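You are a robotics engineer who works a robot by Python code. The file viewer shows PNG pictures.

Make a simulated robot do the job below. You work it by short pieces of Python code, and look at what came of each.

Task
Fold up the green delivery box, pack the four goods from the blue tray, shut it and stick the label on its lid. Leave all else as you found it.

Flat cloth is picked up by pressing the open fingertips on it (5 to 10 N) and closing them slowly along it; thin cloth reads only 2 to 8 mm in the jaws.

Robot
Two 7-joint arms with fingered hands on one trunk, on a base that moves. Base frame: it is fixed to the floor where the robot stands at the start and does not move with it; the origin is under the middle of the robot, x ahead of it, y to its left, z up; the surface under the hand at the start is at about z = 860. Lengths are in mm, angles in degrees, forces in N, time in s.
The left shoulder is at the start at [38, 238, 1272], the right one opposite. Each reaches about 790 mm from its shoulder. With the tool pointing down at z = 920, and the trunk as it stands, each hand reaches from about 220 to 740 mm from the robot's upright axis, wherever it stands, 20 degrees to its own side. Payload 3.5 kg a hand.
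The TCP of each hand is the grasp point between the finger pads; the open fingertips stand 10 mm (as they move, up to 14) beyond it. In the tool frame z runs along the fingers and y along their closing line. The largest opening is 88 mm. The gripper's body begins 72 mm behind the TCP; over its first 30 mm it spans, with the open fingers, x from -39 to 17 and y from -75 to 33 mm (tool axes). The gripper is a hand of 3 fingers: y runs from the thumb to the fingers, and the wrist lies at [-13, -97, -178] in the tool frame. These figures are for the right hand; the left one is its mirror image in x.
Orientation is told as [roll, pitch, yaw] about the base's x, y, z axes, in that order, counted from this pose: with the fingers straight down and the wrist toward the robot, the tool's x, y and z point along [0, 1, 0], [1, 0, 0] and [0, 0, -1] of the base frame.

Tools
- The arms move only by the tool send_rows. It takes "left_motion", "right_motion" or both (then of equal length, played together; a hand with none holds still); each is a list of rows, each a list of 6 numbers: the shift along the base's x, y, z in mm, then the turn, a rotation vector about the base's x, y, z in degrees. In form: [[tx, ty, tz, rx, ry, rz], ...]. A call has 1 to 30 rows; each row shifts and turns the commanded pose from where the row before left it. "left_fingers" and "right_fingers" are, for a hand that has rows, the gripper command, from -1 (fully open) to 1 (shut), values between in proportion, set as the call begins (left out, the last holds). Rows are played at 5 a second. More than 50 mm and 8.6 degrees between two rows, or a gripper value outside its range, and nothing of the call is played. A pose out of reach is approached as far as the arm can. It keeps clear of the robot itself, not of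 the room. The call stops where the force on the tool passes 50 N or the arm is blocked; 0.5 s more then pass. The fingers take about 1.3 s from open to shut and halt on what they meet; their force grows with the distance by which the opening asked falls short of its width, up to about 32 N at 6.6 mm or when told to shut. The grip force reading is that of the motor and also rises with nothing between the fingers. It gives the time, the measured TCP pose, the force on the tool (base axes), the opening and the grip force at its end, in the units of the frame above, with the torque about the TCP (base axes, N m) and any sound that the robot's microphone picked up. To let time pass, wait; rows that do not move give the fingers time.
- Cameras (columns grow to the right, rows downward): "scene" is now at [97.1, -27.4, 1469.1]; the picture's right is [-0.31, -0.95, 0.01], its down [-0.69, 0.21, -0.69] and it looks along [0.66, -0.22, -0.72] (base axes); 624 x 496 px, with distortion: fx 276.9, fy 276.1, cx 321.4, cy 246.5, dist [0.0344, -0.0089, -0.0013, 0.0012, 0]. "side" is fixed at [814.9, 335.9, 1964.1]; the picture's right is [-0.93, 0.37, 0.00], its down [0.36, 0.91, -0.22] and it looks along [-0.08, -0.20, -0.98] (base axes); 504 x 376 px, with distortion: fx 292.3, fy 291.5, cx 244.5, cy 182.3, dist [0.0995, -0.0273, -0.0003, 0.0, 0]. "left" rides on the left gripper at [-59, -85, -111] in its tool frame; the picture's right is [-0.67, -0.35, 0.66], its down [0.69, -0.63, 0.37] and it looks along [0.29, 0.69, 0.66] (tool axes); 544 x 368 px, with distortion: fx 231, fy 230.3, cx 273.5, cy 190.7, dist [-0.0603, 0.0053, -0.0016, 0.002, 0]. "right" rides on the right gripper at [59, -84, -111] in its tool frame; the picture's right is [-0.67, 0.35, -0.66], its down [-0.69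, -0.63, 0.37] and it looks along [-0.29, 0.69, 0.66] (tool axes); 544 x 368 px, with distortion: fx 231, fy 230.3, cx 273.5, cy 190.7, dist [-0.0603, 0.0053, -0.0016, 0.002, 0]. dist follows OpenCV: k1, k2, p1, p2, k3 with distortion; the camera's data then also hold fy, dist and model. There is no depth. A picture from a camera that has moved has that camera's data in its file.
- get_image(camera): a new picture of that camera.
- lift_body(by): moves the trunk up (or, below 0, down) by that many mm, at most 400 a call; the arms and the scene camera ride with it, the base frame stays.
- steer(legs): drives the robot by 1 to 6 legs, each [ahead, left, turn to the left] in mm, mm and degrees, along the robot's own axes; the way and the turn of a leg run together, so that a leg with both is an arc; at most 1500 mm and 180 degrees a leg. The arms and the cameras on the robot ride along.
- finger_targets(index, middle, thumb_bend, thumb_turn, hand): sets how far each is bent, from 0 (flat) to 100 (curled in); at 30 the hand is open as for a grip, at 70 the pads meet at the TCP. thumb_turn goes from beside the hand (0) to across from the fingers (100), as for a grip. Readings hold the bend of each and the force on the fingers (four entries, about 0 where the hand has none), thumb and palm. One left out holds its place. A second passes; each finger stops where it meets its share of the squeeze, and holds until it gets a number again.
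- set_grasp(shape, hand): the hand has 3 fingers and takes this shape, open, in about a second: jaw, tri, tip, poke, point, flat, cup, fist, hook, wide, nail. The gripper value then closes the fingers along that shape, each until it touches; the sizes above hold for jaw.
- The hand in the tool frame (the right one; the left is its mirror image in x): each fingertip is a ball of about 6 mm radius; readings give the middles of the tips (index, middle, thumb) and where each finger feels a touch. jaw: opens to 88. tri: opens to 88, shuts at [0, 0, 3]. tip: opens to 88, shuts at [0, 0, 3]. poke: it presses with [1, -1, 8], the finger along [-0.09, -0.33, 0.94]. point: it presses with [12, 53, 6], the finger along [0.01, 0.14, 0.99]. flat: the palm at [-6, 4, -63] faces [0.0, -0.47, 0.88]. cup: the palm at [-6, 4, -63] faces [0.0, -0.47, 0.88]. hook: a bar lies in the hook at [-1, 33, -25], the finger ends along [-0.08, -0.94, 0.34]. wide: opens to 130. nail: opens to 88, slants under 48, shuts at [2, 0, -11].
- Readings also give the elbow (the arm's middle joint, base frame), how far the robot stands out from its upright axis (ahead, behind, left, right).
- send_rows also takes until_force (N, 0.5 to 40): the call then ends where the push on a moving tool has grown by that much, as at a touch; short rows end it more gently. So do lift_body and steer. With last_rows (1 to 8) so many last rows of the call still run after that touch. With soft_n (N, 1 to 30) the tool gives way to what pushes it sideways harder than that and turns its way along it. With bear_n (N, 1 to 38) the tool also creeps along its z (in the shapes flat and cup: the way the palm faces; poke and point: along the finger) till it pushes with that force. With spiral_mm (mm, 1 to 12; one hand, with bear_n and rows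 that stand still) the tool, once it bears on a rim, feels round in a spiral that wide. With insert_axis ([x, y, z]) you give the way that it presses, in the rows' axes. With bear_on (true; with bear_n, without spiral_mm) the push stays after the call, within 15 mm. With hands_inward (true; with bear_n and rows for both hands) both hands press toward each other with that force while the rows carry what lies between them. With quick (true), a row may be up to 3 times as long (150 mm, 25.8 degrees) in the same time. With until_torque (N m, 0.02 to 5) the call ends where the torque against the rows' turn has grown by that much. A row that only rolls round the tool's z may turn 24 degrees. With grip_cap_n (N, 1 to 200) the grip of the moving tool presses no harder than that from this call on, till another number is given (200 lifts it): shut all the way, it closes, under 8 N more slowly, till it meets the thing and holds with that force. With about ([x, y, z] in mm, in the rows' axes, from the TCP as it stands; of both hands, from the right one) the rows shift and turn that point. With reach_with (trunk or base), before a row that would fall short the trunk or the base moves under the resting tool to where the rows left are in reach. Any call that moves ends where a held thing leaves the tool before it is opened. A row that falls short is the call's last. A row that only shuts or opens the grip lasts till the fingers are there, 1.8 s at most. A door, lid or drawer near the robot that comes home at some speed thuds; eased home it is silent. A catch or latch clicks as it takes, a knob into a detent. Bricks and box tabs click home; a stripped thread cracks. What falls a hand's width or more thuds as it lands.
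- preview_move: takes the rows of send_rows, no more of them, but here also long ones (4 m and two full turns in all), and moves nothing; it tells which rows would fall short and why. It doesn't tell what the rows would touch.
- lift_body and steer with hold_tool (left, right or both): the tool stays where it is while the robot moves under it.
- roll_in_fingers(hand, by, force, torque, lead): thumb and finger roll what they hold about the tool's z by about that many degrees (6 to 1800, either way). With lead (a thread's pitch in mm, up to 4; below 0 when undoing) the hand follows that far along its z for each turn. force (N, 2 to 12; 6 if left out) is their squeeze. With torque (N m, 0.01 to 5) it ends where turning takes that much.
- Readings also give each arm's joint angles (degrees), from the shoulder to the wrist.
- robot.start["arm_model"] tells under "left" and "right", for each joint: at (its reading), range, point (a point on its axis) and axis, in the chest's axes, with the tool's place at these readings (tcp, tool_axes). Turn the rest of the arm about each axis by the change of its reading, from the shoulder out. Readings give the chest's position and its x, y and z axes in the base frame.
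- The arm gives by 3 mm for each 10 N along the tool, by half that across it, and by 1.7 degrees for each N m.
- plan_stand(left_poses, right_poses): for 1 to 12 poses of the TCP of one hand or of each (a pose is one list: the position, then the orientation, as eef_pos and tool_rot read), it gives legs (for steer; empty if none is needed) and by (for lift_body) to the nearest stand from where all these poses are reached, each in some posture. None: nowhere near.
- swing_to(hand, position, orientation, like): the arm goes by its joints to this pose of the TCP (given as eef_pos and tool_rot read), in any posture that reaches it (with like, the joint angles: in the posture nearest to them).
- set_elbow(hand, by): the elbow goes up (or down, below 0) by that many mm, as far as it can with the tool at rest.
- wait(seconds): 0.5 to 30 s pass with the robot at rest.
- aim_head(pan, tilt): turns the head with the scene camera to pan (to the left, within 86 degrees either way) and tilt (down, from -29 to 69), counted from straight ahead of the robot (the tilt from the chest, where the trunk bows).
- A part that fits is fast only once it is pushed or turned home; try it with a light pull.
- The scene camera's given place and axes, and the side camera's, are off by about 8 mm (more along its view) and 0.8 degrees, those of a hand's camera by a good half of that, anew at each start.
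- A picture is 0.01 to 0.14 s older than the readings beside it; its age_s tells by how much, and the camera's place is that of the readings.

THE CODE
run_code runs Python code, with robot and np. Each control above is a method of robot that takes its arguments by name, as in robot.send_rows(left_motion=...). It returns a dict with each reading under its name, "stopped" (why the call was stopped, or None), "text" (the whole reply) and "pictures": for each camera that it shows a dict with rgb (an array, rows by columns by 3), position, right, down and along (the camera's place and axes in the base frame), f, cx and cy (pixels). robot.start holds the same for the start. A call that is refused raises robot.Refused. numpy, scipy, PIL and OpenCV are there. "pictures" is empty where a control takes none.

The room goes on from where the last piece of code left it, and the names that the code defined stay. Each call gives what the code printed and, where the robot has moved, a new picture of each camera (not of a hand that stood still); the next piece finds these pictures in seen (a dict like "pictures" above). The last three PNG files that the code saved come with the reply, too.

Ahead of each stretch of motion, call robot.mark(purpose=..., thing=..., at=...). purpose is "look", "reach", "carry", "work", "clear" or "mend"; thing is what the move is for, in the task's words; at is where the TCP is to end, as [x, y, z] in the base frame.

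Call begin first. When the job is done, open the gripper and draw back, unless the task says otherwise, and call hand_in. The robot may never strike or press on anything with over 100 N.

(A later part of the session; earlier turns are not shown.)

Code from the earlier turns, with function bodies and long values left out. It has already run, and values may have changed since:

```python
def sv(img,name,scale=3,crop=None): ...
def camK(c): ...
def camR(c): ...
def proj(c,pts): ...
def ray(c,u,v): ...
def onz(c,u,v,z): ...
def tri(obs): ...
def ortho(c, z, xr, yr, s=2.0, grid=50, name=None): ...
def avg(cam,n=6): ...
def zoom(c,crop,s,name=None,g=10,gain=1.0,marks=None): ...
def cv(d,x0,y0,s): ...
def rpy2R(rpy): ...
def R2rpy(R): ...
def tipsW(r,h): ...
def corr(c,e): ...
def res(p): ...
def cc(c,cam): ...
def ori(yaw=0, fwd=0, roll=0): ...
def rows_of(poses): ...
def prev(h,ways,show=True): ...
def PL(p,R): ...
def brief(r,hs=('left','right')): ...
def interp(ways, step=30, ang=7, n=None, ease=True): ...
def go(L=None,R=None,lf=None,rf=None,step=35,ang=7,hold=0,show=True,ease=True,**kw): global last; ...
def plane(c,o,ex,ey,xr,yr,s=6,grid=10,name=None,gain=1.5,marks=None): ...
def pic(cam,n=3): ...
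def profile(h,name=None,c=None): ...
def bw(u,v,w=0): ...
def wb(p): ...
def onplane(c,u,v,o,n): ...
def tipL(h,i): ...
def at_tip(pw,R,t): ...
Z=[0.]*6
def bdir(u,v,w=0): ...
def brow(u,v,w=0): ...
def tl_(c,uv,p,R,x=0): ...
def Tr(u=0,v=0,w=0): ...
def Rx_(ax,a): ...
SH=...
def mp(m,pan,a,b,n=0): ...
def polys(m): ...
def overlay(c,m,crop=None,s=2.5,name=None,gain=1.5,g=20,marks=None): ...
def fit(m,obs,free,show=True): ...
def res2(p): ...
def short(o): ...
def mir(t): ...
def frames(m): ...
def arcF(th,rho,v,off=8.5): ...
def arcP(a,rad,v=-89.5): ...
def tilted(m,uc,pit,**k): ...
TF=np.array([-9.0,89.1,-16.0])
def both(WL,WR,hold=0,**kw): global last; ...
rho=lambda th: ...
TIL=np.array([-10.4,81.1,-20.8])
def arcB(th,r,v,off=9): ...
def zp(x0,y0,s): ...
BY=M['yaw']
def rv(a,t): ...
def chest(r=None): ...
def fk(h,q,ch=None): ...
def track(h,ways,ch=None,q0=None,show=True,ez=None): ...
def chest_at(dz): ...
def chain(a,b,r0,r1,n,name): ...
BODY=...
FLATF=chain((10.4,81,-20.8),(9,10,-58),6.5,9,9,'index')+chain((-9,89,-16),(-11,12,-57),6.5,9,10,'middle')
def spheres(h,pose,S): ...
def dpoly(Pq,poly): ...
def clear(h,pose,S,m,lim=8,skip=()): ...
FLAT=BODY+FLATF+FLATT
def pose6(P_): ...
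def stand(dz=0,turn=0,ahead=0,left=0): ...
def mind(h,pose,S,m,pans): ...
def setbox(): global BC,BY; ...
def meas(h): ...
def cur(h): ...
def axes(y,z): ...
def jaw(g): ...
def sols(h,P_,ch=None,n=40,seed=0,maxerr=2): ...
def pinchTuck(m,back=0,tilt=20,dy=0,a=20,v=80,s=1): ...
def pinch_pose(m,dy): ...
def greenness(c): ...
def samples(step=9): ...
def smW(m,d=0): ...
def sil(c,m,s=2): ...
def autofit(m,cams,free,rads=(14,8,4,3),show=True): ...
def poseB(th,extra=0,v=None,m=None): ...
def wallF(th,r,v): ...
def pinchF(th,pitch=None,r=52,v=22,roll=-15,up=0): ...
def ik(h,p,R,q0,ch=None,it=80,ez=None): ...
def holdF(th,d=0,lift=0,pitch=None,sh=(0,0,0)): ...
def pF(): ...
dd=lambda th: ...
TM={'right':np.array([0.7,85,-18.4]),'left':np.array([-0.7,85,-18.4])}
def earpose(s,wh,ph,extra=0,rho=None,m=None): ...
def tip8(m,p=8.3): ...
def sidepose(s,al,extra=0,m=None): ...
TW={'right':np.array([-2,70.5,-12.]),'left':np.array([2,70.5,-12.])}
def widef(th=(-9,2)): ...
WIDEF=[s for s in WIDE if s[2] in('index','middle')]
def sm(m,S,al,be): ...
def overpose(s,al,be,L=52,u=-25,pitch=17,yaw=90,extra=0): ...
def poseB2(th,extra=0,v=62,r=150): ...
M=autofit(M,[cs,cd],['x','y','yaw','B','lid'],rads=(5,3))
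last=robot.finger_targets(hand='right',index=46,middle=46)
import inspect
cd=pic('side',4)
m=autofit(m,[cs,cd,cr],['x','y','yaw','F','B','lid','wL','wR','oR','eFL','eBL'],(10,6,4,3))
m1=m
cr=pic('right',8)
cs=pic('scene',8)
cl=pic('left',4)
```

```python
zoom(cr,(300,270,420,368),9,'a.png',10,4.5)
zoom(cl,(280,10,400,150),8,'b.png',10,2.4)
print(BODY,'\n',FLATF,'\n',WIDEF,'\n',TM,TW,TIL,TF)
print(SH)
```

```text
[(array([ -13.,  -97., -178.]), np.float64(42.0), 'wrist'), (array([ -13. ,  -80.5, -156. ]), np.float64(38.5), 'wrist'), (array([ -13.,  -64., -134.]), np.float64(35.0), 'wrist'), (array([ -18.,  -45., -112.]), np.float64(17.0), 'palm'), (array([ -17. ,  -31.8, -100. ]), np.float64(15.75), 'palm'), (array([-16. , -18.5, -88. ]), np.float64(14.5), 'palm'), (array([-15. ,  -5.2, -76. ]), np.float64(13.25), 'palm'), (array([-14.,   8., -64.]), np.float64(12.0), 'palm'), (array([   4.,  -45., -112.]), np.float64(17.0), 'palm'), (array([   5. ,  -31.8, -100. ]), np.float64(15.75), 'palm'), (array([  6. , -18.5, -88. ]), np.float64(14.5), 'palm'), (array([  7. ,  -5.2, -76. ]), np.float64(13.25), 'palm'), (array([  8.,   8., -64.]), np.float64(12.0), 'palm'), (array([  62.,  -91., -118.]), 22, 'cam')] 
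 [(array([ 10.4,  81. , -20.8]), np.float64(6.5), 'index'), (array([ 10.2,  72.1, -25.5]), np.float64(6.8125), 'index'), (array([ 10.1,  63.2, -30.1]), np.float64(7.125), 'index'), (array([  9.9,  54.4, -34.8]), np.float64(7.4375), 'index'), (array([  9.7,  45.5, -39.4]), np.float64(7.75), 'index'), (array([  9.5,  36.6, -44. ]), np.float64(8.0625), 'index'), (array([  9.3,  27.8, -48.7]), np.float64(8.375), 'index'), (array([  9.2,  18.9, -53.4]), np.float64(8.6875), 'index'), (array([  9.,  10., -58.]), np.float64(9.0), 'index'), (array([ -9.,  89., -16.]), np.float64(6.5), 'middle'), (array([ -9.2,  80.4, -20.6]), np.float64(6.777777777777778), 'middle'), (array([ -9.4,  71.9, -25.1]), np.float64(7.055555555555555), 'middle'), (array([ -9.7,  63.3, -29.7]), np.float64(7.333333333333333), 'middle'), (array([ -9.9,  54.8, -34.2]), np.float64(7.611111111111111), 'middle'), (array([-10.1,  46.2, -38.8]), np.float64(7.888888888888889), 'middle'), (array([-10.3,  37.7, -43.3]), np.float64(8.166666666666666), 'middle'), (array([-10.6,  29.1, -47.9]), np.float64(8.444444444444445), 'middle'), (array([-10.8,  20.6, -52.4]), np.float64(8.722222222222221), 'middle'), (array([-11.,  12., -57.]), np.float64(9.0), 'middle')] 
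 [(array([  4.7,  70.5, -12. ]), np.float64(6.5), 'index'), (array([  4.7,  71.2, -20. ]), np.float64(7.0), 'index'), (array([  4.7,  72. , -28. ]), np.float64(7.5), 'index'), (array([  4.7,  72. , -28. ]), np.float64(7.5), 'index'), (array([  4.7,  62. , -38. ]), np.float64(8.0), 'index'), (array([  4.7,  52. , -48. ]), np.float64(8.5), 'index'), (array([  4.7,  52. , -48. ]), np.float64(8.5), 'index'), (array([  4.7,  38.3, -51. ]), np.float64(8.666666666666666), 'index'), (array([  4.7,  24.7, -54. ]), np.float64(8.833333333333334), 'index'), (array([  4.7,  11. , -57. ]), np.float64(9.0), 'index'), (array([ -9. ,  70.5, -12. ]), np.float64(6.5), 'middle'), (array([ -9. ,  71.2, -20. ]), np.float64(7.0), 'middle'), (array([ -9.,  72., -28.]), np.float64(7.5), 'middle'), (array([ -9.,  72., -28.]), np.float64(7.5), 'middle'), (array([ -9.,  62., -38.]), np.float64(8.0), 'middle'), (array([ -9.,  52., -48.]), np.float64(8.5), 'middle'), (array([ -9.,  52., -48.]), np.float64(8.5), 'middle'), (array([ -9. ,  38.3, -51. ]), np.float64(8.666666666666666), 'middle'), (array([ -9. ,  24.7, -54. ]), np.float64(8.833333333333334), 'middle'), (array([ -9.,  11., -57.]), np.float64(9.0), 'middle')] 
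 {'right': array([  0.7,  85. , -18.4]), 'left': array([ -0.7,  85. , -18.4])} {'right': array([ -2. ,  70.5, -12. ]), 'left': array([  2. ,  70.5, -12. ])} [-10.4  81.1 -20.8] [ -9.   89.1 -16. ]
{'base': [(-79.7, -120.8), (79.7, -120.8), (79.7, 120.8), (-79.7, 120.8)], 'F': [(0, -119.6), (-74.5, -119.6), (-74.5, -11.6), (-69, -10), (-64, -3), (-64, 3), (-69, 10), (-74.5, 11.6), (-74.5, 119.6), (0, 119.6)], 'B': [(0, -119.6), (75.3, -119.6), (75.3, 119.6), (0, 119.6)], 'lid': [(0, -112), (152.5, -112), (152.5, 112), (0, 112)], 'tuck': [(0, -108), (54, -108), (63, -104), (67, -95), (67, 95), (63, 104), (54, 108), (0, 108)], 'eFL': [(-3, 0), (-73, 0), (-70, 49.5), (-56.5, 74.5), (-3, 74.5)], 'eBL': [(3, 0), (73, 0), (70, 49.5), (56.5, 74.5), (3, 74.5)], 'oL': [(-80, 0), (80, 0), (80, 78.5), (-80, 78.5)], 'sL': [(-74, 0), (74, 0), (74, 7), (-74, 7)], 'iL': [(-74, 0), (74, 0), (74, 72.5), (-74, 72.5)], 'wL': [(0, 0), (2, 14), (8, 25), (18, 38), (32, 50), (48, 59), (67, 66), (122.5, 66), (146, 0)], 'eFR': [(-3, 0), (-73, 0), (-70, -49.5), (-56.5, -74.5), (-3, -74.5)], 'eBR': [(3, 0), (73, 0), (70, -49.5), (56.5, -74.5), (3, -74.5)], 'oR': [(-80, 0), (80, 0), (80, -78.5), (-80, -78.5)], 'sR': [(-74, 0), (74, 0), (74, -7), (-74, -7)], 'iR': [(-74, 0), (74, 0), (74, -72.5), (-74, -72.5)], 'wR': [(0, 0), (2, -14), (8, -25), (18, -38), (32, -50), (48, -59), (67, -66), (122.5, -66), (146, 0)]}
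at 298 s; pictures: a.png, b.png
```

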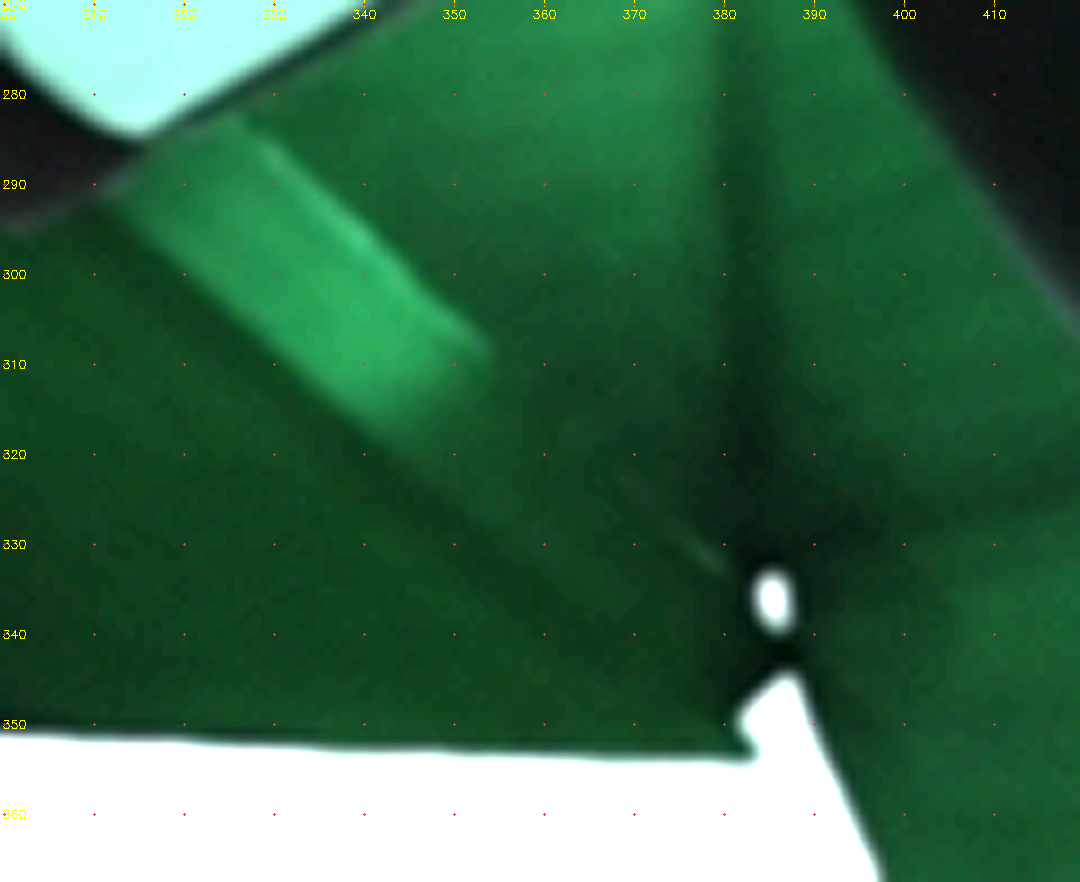

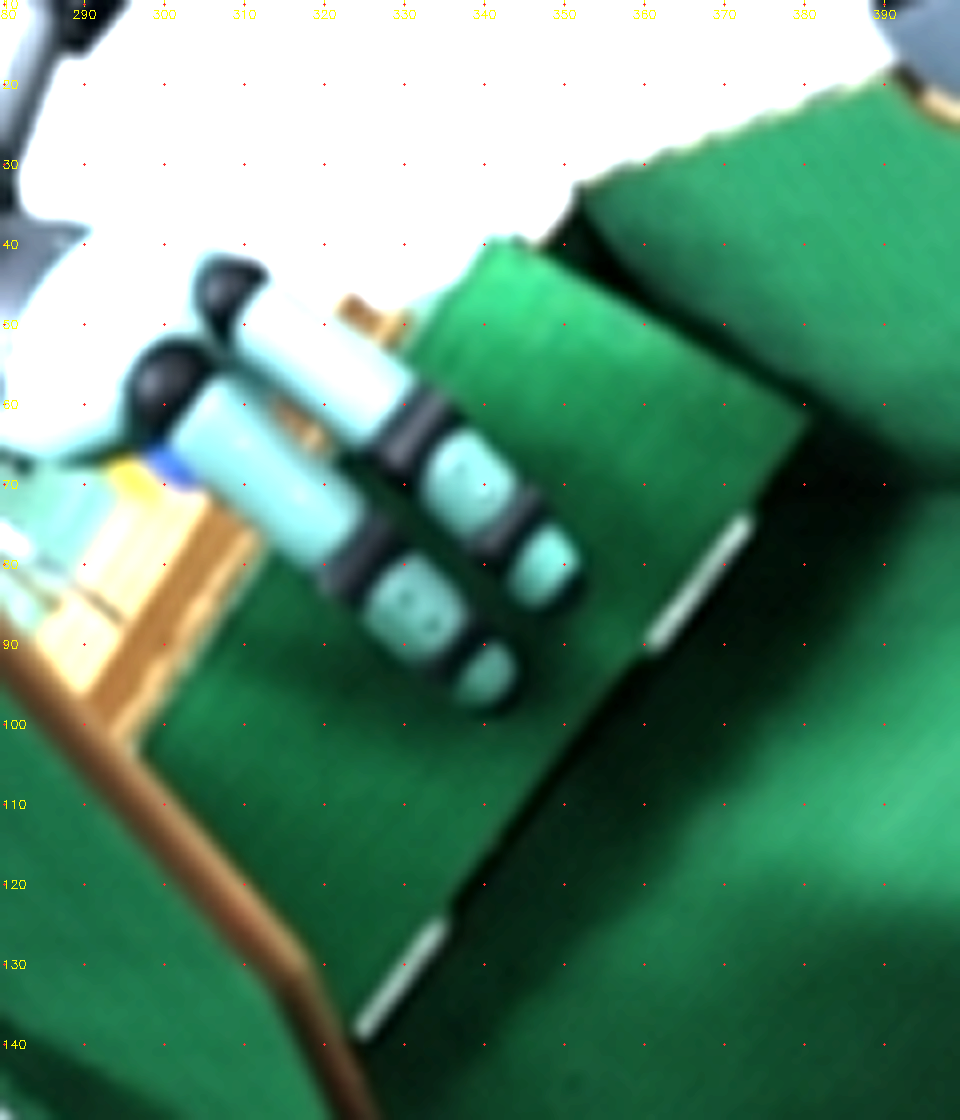

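```python
M=dict(m1,F=83,B=87,lid=16.7,oR=90,sR=50,iR=90,eBR=90); setbox()
TML=np.array([9.,89,-16.3])
Rc=meas('left')[1]
print('tip now',wb(meas('left')[0]+Rc@TML))
Rs=ori(BY-72,12)
ways=[at_tip(bw(108,150,100),Rc,TML),at_tip(bw(95,198,106),ori(BY-92,18,4),TML),at_tip(bw(25,200,112),ori(BY-88,16,0),TML),at_tip(bw(-35,130,114),ori(BY-80,14),TML),at_tip(bw(-52,-60,108),Rs,TML),at_tip(bw(-51,-123,99),Rs,TML)]
track('left',ways)
for P_ in interp([cur('left')]+ways,25,7): print(np.round(wb(P_[0]+P_[1]@TML)),clear('left',P_,FLAT,M,12))
print(short(prev('left',ways,False)))
```

```text
tip now [115.1  77.5 153.9]
[577 160 913] q [ 42  34  -8  64 118 -95 -52] err 0 0.0 elb [ 278  349 1024] wr [ 562  311 1047]
[560 209 922] q [  41   40   -8   64  126 -103  -48] err 0 0.0 elb [ 273  376 1037] wr [ 559  356 1062]
[481 207 931] q [ 26  46  -7  91 125 -96 -33] err 0 0.0 elb [ 209  424 1017] wr [ 480  349 1076]
[415 131 936] q [ 18  44 -11 116 104 -84 -11] err 0 0.0 elb [173 424 992] wr [ 395  267 1085]
[399 -63 933] q [ 33  20 -34 114  67 -86  21] err 0 0.0 elb [233 287 959] wr [ 362   64 1087]
[ 404 -126  924] q [ 38  11 -38 104  59 -83  21] err 0 0.0 elb [244 233 961] wr [ 367    1 1078]
[115.  78. 154.] {'thumb-lid': 6, 'thumb-wL': 2}
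[114.  93. 143.] {'thumb-wL': 4}
[112. 108. 131.] {'thumb-wL': 6}
[111. 124. 120.] {'thumb-wL': 8}
[109. 139. 108.] {}
[106. 156. 101.] {}
[101. 175. 103.] {}
[ 96. 195. 106.] {}
[ 79. 198. 107.] {}
[ 59. 199. 109.] {}
[ 38. 200. 111.] {}
[ 20. 194. 112.] {}
[  6. 177. 113.] {}
[ -9. 161. 113.] {}
[-23. 144. 114.] {}
[-35. 126. 114.] {}
[-37. 103. 113.] {}
[-39.  80. 112.] {}
[-41.  57. 112.] {}
[-43.  35. 111.] {}
[-45.  14. 110.] {}
[-47.  -7. 110.] {}
[-49. -27. 109.] {}
[-51. -47. 108.] {}
[-52. -66. 107.] {}
[-52. -85. 104.] {}
[ -51. -104.  102.] {'middle-sR': 11, 'middle-iR': 9}
[ -51. -123.   99.] {'index-oR': 12, 'middle-oR': 9, 'middle-sR': 5, 'index-sR': 7, 'middle-iR': 6, 'index-iR': 8}
every row is in reach
at 298 s; pictures: scene, side
```

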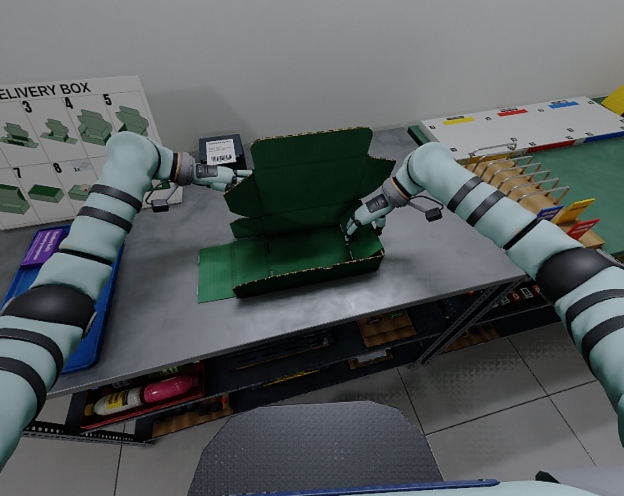

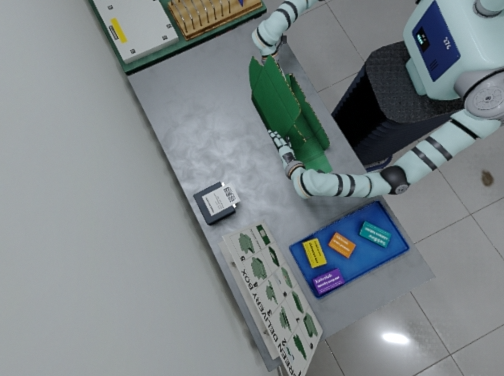

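```python
ways=[at_tip(bw(121,150,140),Rc,TML),at_tip(bw(100,200,122),ori(BY-92,18,4),TML),at_tip(bw(25,204,116),ori(BY-88,16,0),TML),at_tip(bw(-35,130,114),ori(BY-80,14),TML),at_tip(bw(-52,-60,110),Rs,TML),at_tip(bw(-51,-123,102),Rs,TML)]
print([clear('left',P_,FLAT,M,7) for P_ in interp([cur('left')]+ways,25,7)])
robot.mark(purpose='reach',thing='top of the right side wall of the green delivery box',at=[float(x) for x in ways[-1][0]])
go(L=ways,step=38); brief(last,('right',))
cs=pic('scene',3); cr=pic('right',3); cl=pic('left',3)
overlay(cs,M,(280,170,420,290),7,'a.png',2.0,10)
overlay(cr,M,(100,40,460,368),3,'b.png',2.2)
overlay(cl,M,(100,40,460,368),3,'c.png',2.2)
```

```text
[{'thumb-lid': 6, 'thumb-wL': 2}, {}, {}, {}, {}, {}, {}, {}, {}, {}, {}, {}, {}, {}, {}, {}, {}, {}, {}, {}, {}, {}, {}, {}, {}, {}, {}, {}]
t 303.0 stopped: None
left pos [405.4, -127.5, 925.5] rot [-0.1, -11.8, -68.2] F [-0.2, 0.1, 0.8] T [0.01, 0.0, 0.0] w 0.0 gf 0.1 flat
   bend [1.0, 0.0, 32.0, 0.0] ff [0.0, 0.0, 0.0, 0.0, 0.0, 0.0] tips [[-9.3, 77.8, -16.8], [9.0, 88.8, -16.6], [-34.0, 47.9, -40.4]] 
   tipsW [[423.8, -198.5, 957.9], [444.8, -201.7, 959.9], [388.2, -176.0, 974.9]] elbow [256.8, 240.4, 967.6] q [39.8, 12.8, -39.7, 104.9, 60.0, -81.6, 23.4]
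  > right_touch: [-, [-13.4, 12.8, 14.0], [-2.1, -30.8, 3.5]]
  > left joints allow a turn about the tool's z of: [250.0, -50.0]
t 303.0 stopped: None
right pos [475.2, -171.7, 911.9] rot [-0.4, -4.7, 94.5] F [-1.2, 3.7, 11.3] T [0.27, -0.17, 0.07] w 36.5 gf 4.8 wide
   bend [46.0, 57.0, 45.0, 100.0] ff [0.1, 16.6, 0.0, 0.0, 7.8, 0.0] tips [[5.7, 31.9, 3.6], [-12.5, 14.0, 9.0], [-2.4, -35.4, 3.1]] 
   tipsW [[467.0, -140.2, 910.9], [486.6, -156.1, 904.2], [480.4, -206.4, 905.9]] elbow [232.6, -395.6, 1073.4] q [54.5, 38.9, -41.2, 75.9, 125.2, -93.0, -40.3]
  > right_touch: [-, [-13.4, 12.8, 14.0], [-2.1, -30.8, 3.5]]
  > left joints allow a turn about the tool's z of: [250.0, -50.0]
at 303 s; pictures: scene, left, side, a.png, b.png, c.png
```

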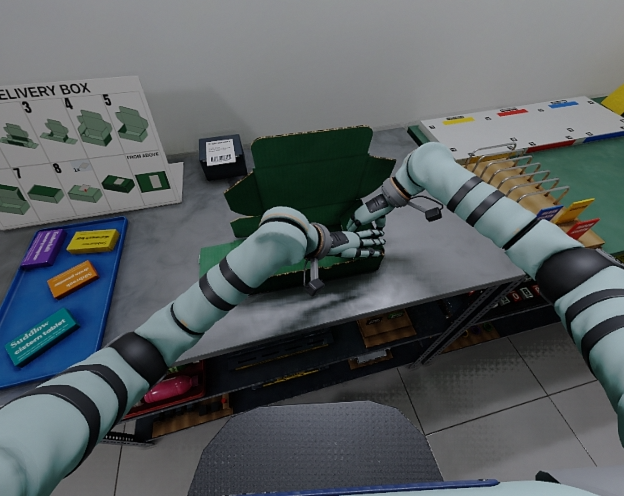

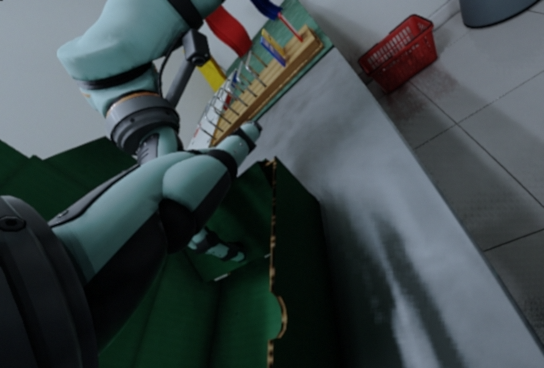

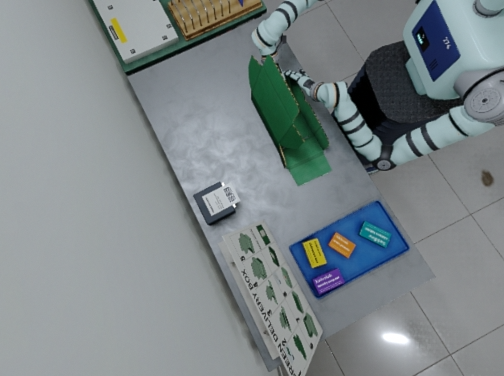

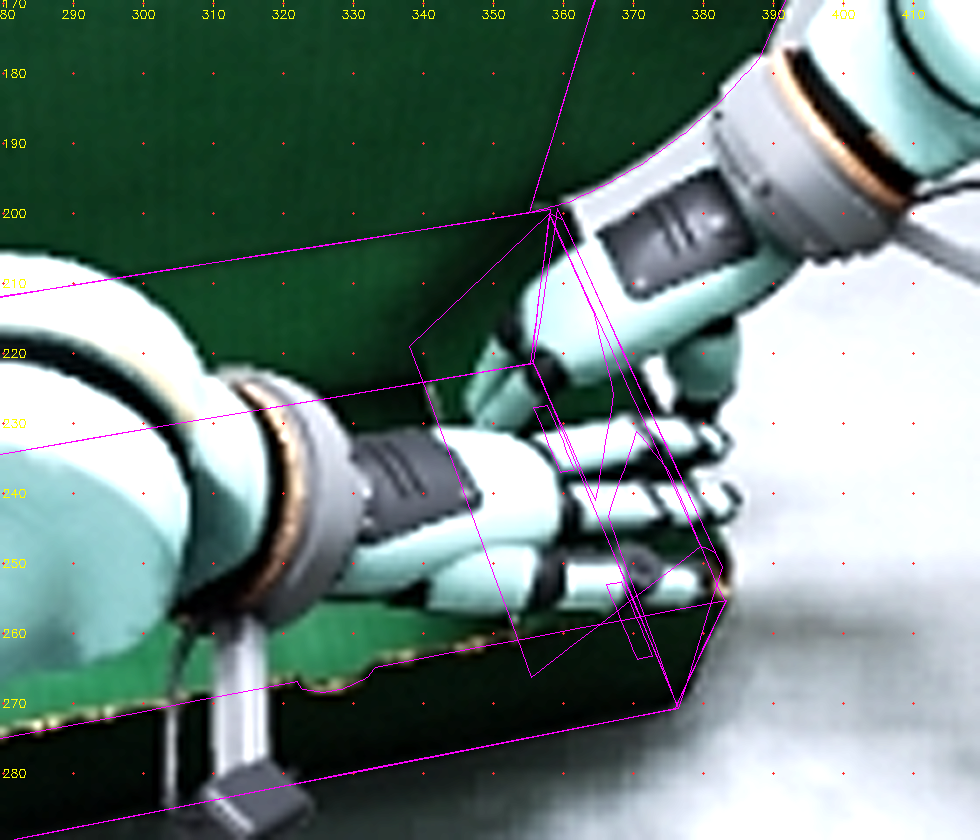

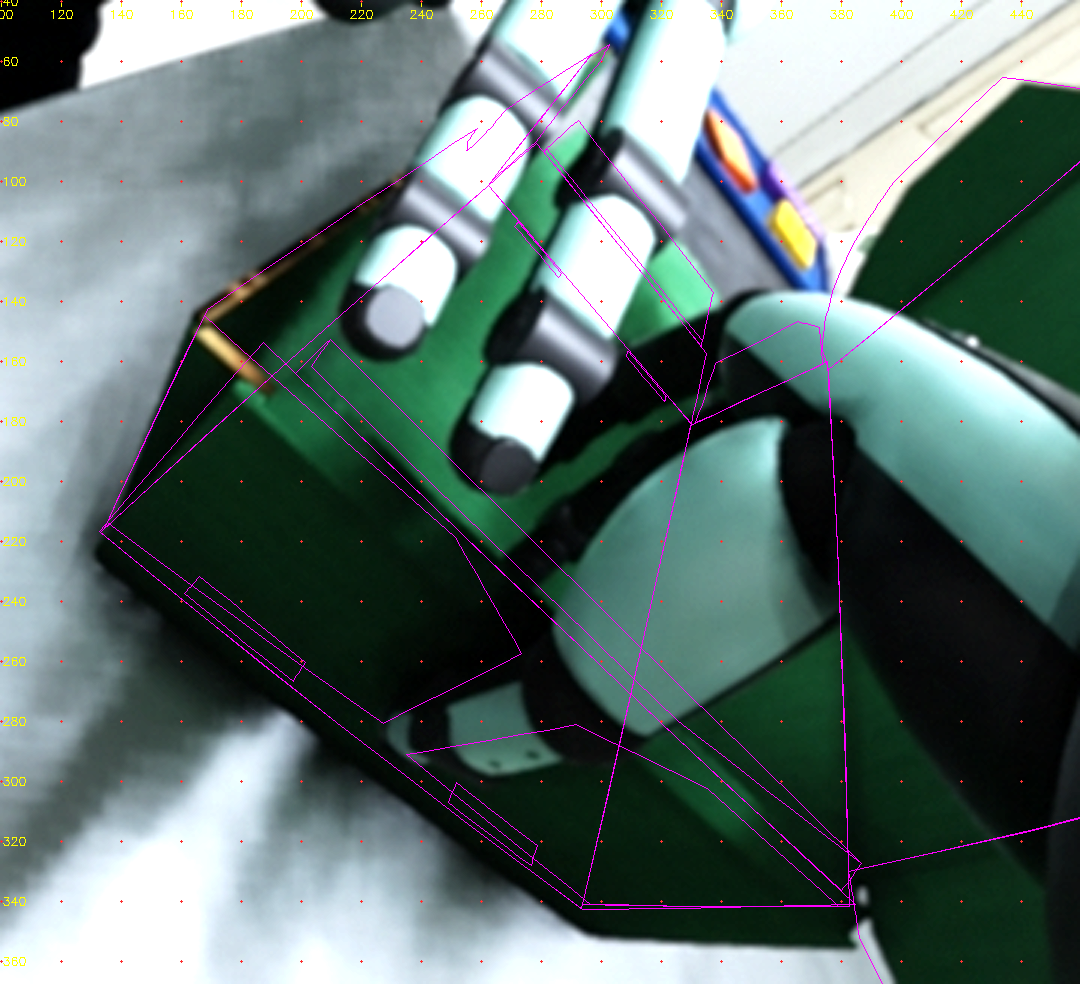

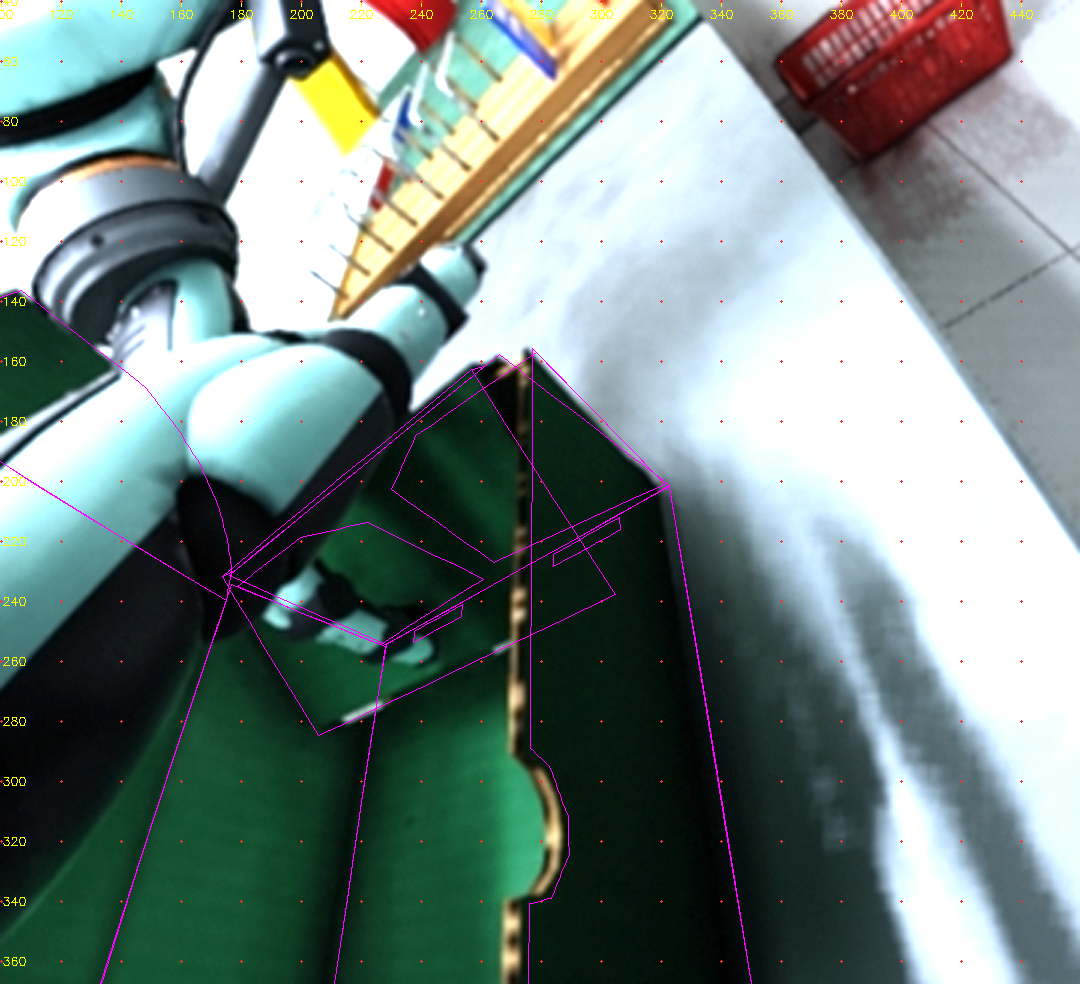

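```python
robot.mark(purpose='work',thing='top of the right side wall of the green delivery box',at=[405.,-127.,906.])
rows=[[0,0,-3.,0,0,0]]*8
last=robot.send_rows(left_motion=rows,right_motion=[Z]*8,right_fingers=0.2,until_force=16)
brief(last)
cs=pic('scene',3); cr=pic('right',3); cl=pic('left',3)
zoom(cr,(100,40,460,368),3,'b.png',20,2.2)
zoom(cl,(160,120,360,368),4,'c.png',20,2.2)
```

```text
t 306.0 stopped: None
left pos [407.1, -127.0, 905.6] rot [-0.2, -13.0, -68.1] F [0.0, 0.5, 6.3] T [-0.49, -0.14, 0.0] w 0.0 gf 0.0 flat
   bend [0.0, 0.0, 32.0, 0.0] ff [3.4, 2.6, 0.0, 0.0, 0.0, 0.0] tips [[-10.4, 83.5, -23.1], [8.2, 91.9, -20.0], [-34.0, 47.9, -40.4]] 
   tipsW [[425.9, -201.5, 946.9], [446.5, -202.8, 945.7], [389.7, -174.5, 955.9]] elbow [242.9, 243.1, 959.8] q [37.2, 13.1, -40.5, 103.4, 57.4, -76.4, 19.5]
right pos [476.2, -171.2, 914.5] rot [-0.4, -5.1, 94.7] F [-0.4, -3.3, 0.9] T [0.01, -0.02, -0.02] w 49.8 gf 9.4 wide
   bend [49.0, 48.0, 47.0, 100.0] ff [0.9, 0.0, 0.1, 0.1, 3.6, 0.0] tips [[5.2, 29.0, 3.9], [-9.5, 30.8, 2.8], [-0.6, -32.7, 3.2]] 
   tipsW [[468.6, -142.5, 913.2], [483.2, -139.6, 914.5], [479.5, -203.3, 908.4]] elbow [230.1, -398.2, 1070.3] q [54.3, 38.9, -40.9, 76.0, 125.6, -93.1, -40.5]
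  > left_touch: [[-9.6, 81.8, -20.5], [8.5, 86.7, -18.1], -]
  > right_touch: [[4.7, 26.4, 7.0], -, [0.0, -26.7, 2.4]]
  > left joints allow a turn about the tool's z of: [250.0, -50.0]
  > right joints allow a turn about the tool's z of: [150.0, -200.0]
at 307 s; pictures: scene, left, side, b.png, c.png
```

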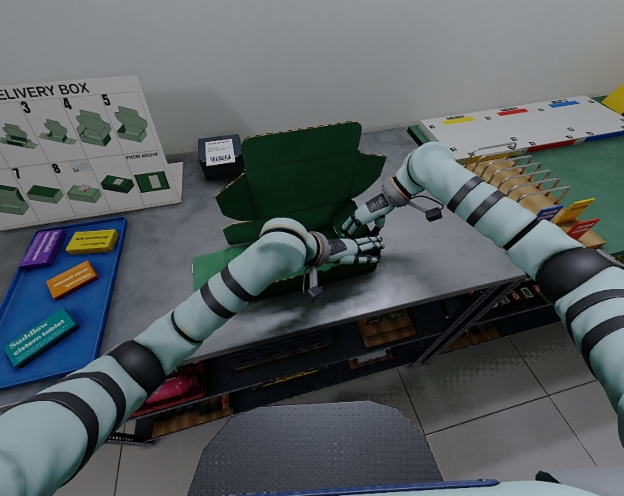

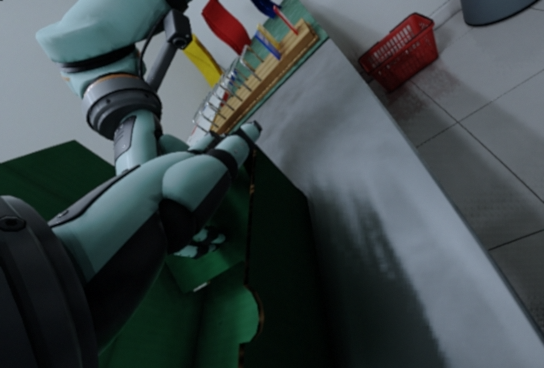

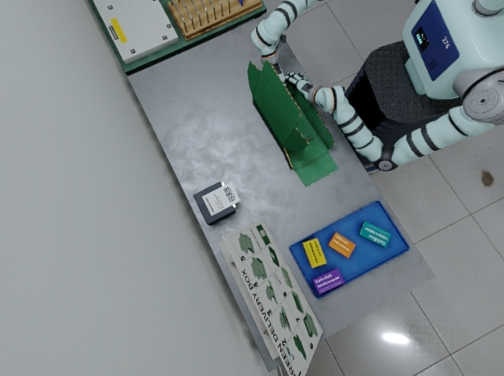

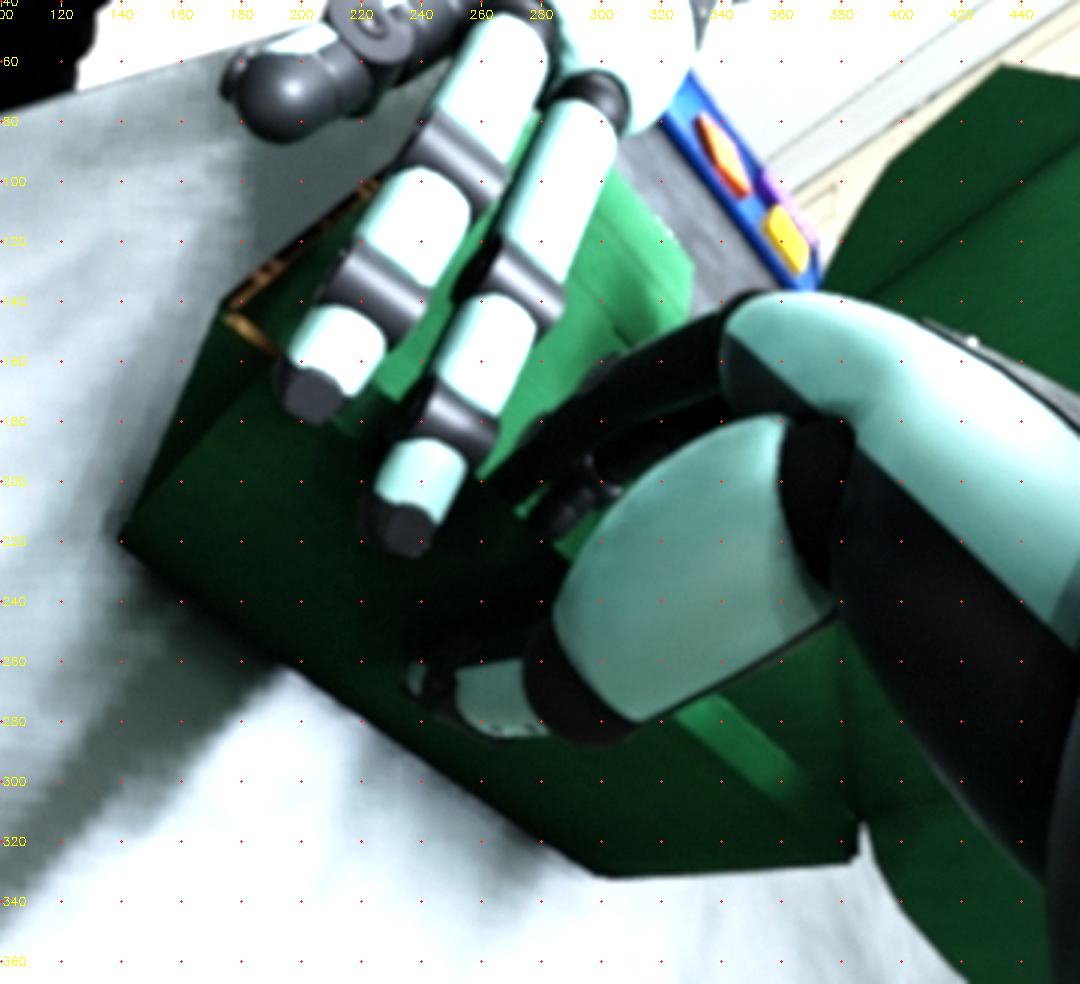

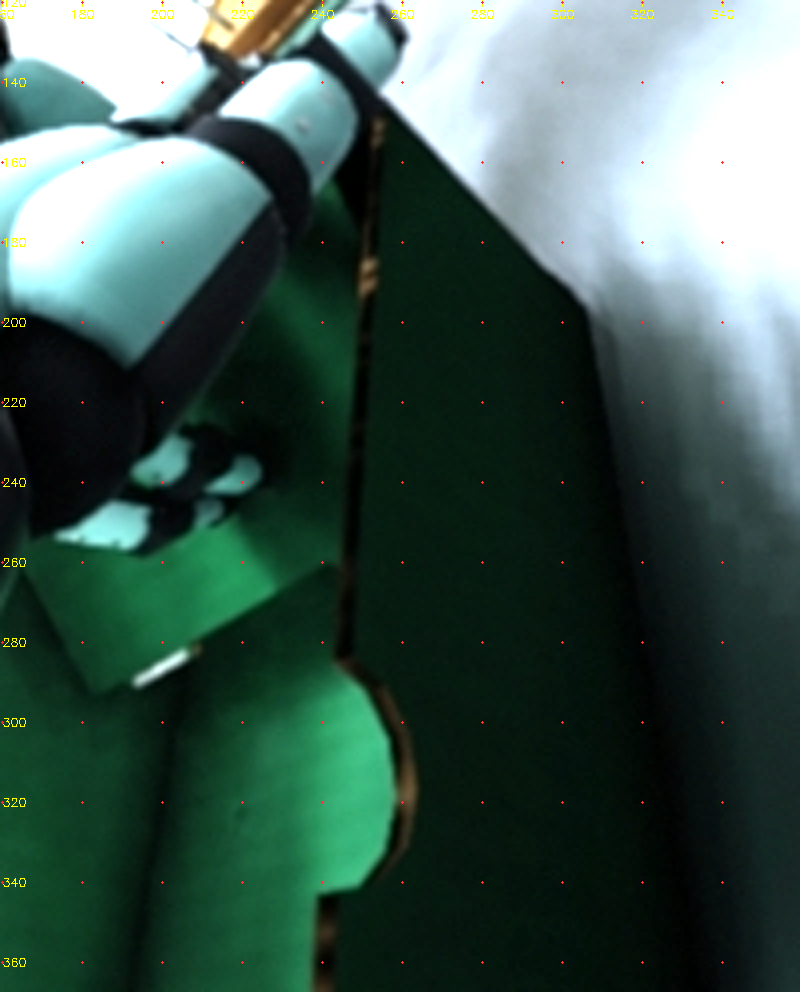

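```python
cd=pic('side',3)
m=dict(M,y=-64,yaw=7,iR=75)
m=autofit(m,[cs,cd,cr,cl],['x','y','yaw','F','B','lid','wL','wR','oR','eFL','eBL','rol'],(10,6,4,3))
overlay(cs,m,(180,110,420,320),4.5,'a.png',2.0)
overlay(cr,m,(100,40,460,368),3,'b.png',2.2)
overlay(cl,m,(160,120,360,368),4,'c.png',2.2)
m1=m
```

```text
{'x': 487.8, 'y': -67.2, 'yaw': 7.8, 'F': 78.6, 'B': 89.5, 'lid': 10.2, 'wL': 18.4, 'wR': -3.3, 'oR': 91.8, 'eFL': 2.6, 'eBL': 3.8, 'rol': 0.5} n 526 med 0.89
at 307 s; pictures: a.png, b.png, c.png
```

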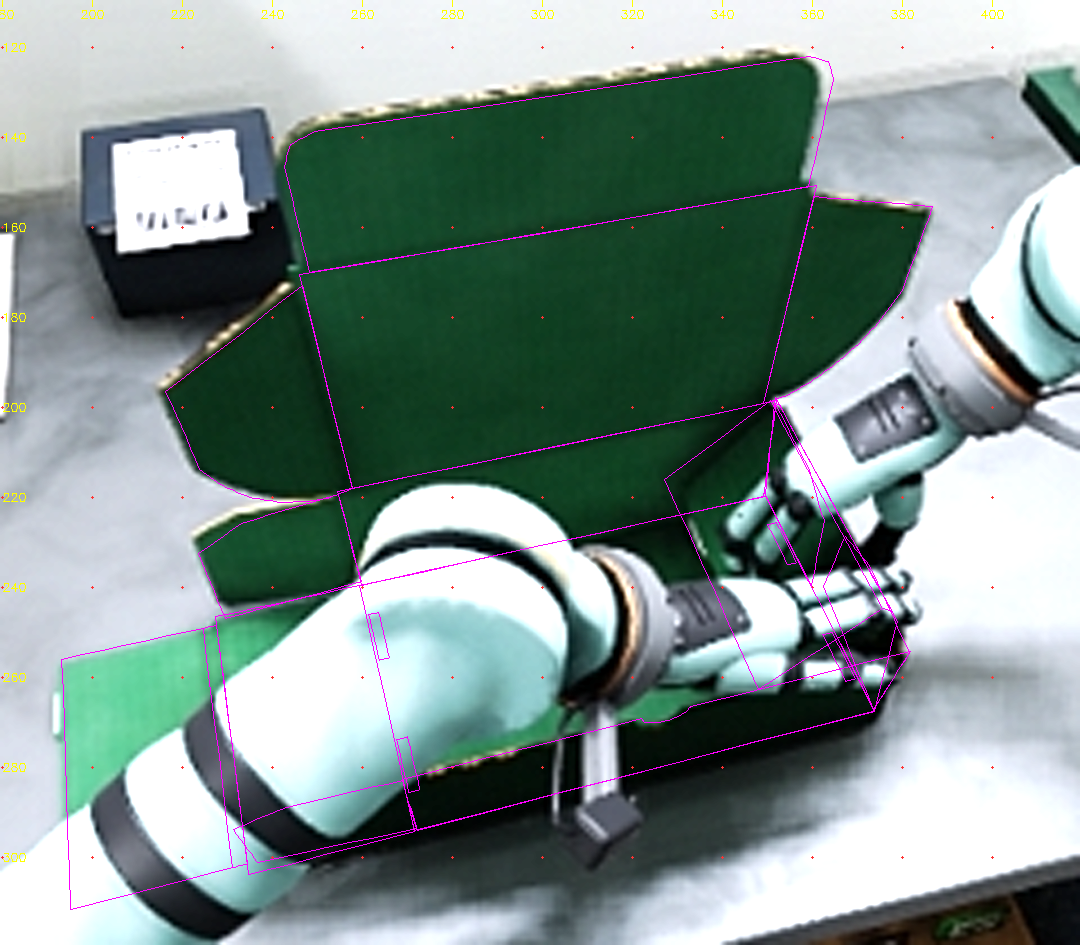

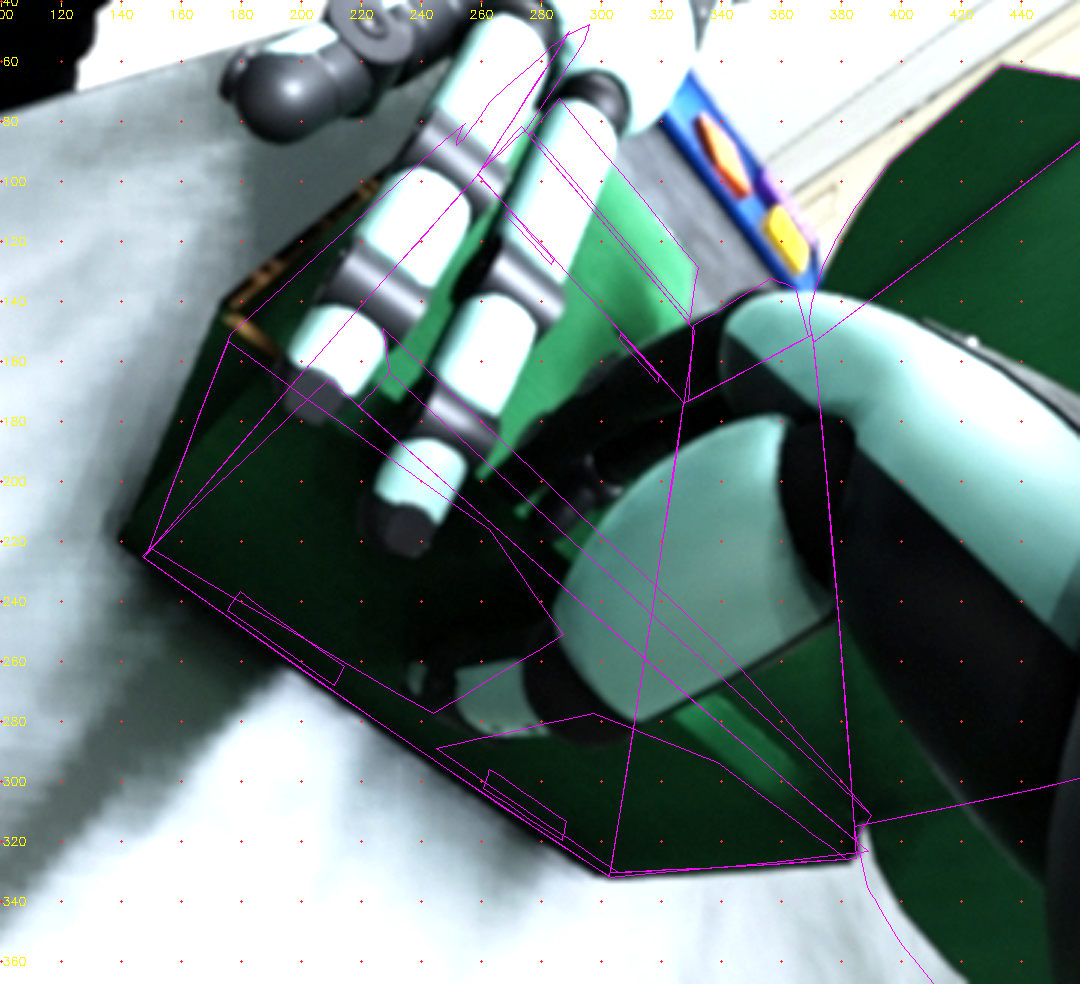

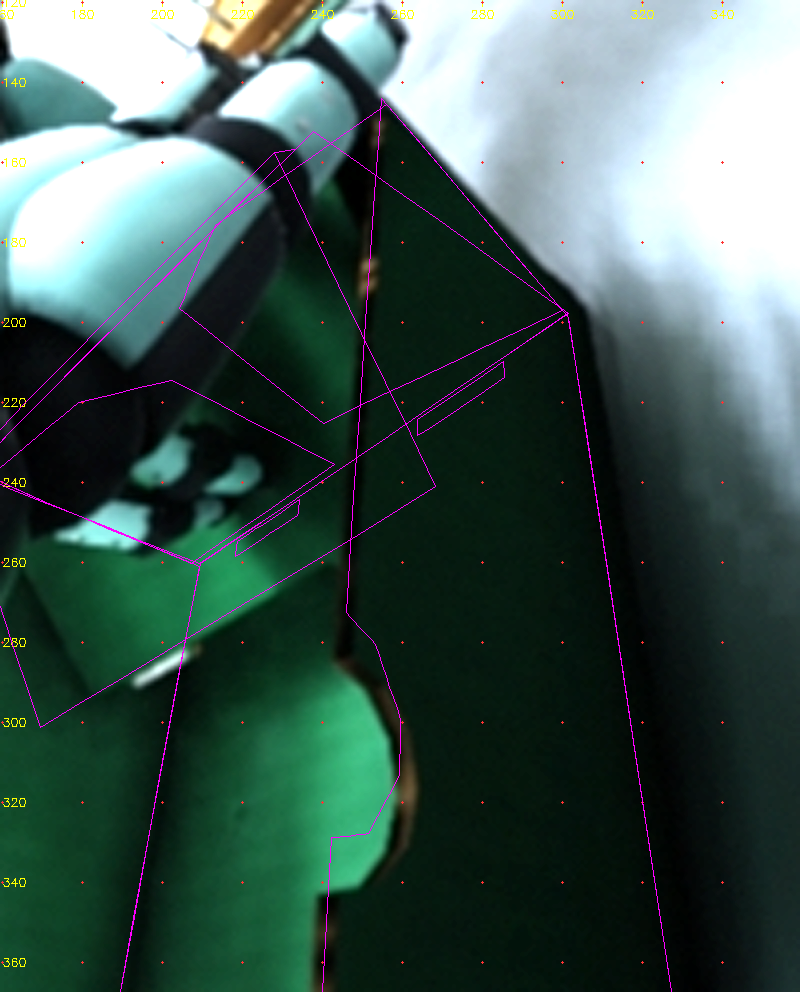

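```python
M=dict(m1,x=486.5,y=-66,yaw=7.5,F=83,B=88,lid=12,oR=91,rol=0,eBL=-3,eFL=-1); setbox()
p,R=cur('left'); t0=p+R@TML; print(t0)
tg=at_tip(t0+[0,1,-16],ori(-68.2,5),TML)
go(L=[tg],step=3,ang=1.2,until_force=14,ease=False); brief(last,('right',))
cs=pic('scene',3); cr=pic('right',3); cl=pic('left',3)
zoom(cr,(100,40,460,368),3,'b.png',20,2.2)
zoom(cl,(160,120,360,368),4,'c.png',20,2.2)
```

```text
[ 446.7 -201.5  938.4]
t 308.2 stopped: None
left pos [405.8, -124.2, 905.4] rot [0.3, -7.1, -68.5] F [0.2, -2.4, 18.4] T [-1.13, -0.44, -0.03] w 0.0 gf 0.1 flat
   bend [0.0, 0.0, 32.0, 0.0] ff [7.2, 10.1, 0.0, 0.1, 0.0, 0.0] tips [[-10.3, 84.6, -23.2], [9.2, 92.6, -19.3], [-34.0, 47.9, -40.4]] 
   tipsW [[425.8, -203.5, 938.8], [447.1, -204.1, 936.0], [389.6, -176.3, 951.2]] elbow [255.7, 235.6, 969.6] q [41.0, 12.6, -41.5, 101.7, 60.8, -84.1, 24.3]
  > left_touch: [[-8.8, 72.6, -28.9], [8.6, 77.2, -27.1], -]
  > right_touch: [[5.2, 22.0, 6.9], [-9.3, 22.7, 7.4], [0.6, -20.1, 3.4]]
  > left joints allow a turn about the tool's z of: [250.0, -60.0]
t 308.2 stopped: None
right pos [475.5, -171.2, 914.3] rot [-0.5, -5.1, 94.6] F [0.4, 0.8, 1.2] T [0.03, 0.04, -0.01] w 39.4 gf 1.1 wide
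   bend [52.0, 51.0, 52.0, 100.0] ff [1.0, 0.7, 0.1, 0.1, 0.4, 0.0] tips [[4.7, 25.9, 3.8], [-8.9, 26.7, 3.4], [-0.3, -26.2, 2.3]] 
   tipsW [[468.8, -145.5, 912.8], [482.2, -143.7, 913.4], [477.9, -197.0, 909.7]] elbow [230.1, -398.2, 1070.3] q [54.4, 38.8, -40.9, 75.9, 125.6, -93.1, -40.5]
  > left_touch: [[-8.8, 72.6, -28.9], [8.6, 77.2, -27.1], -]
  > right_touch: [[5.2, 22.0, 6.9], [-9.3, 22.7, 7.4], [0.6, -20.1, 3.4]]
  > left joints allow a turn about the tool's z of: [250.0, -60.0]
at 309 s; pictures: scene, left, side, b.png, c.png
```

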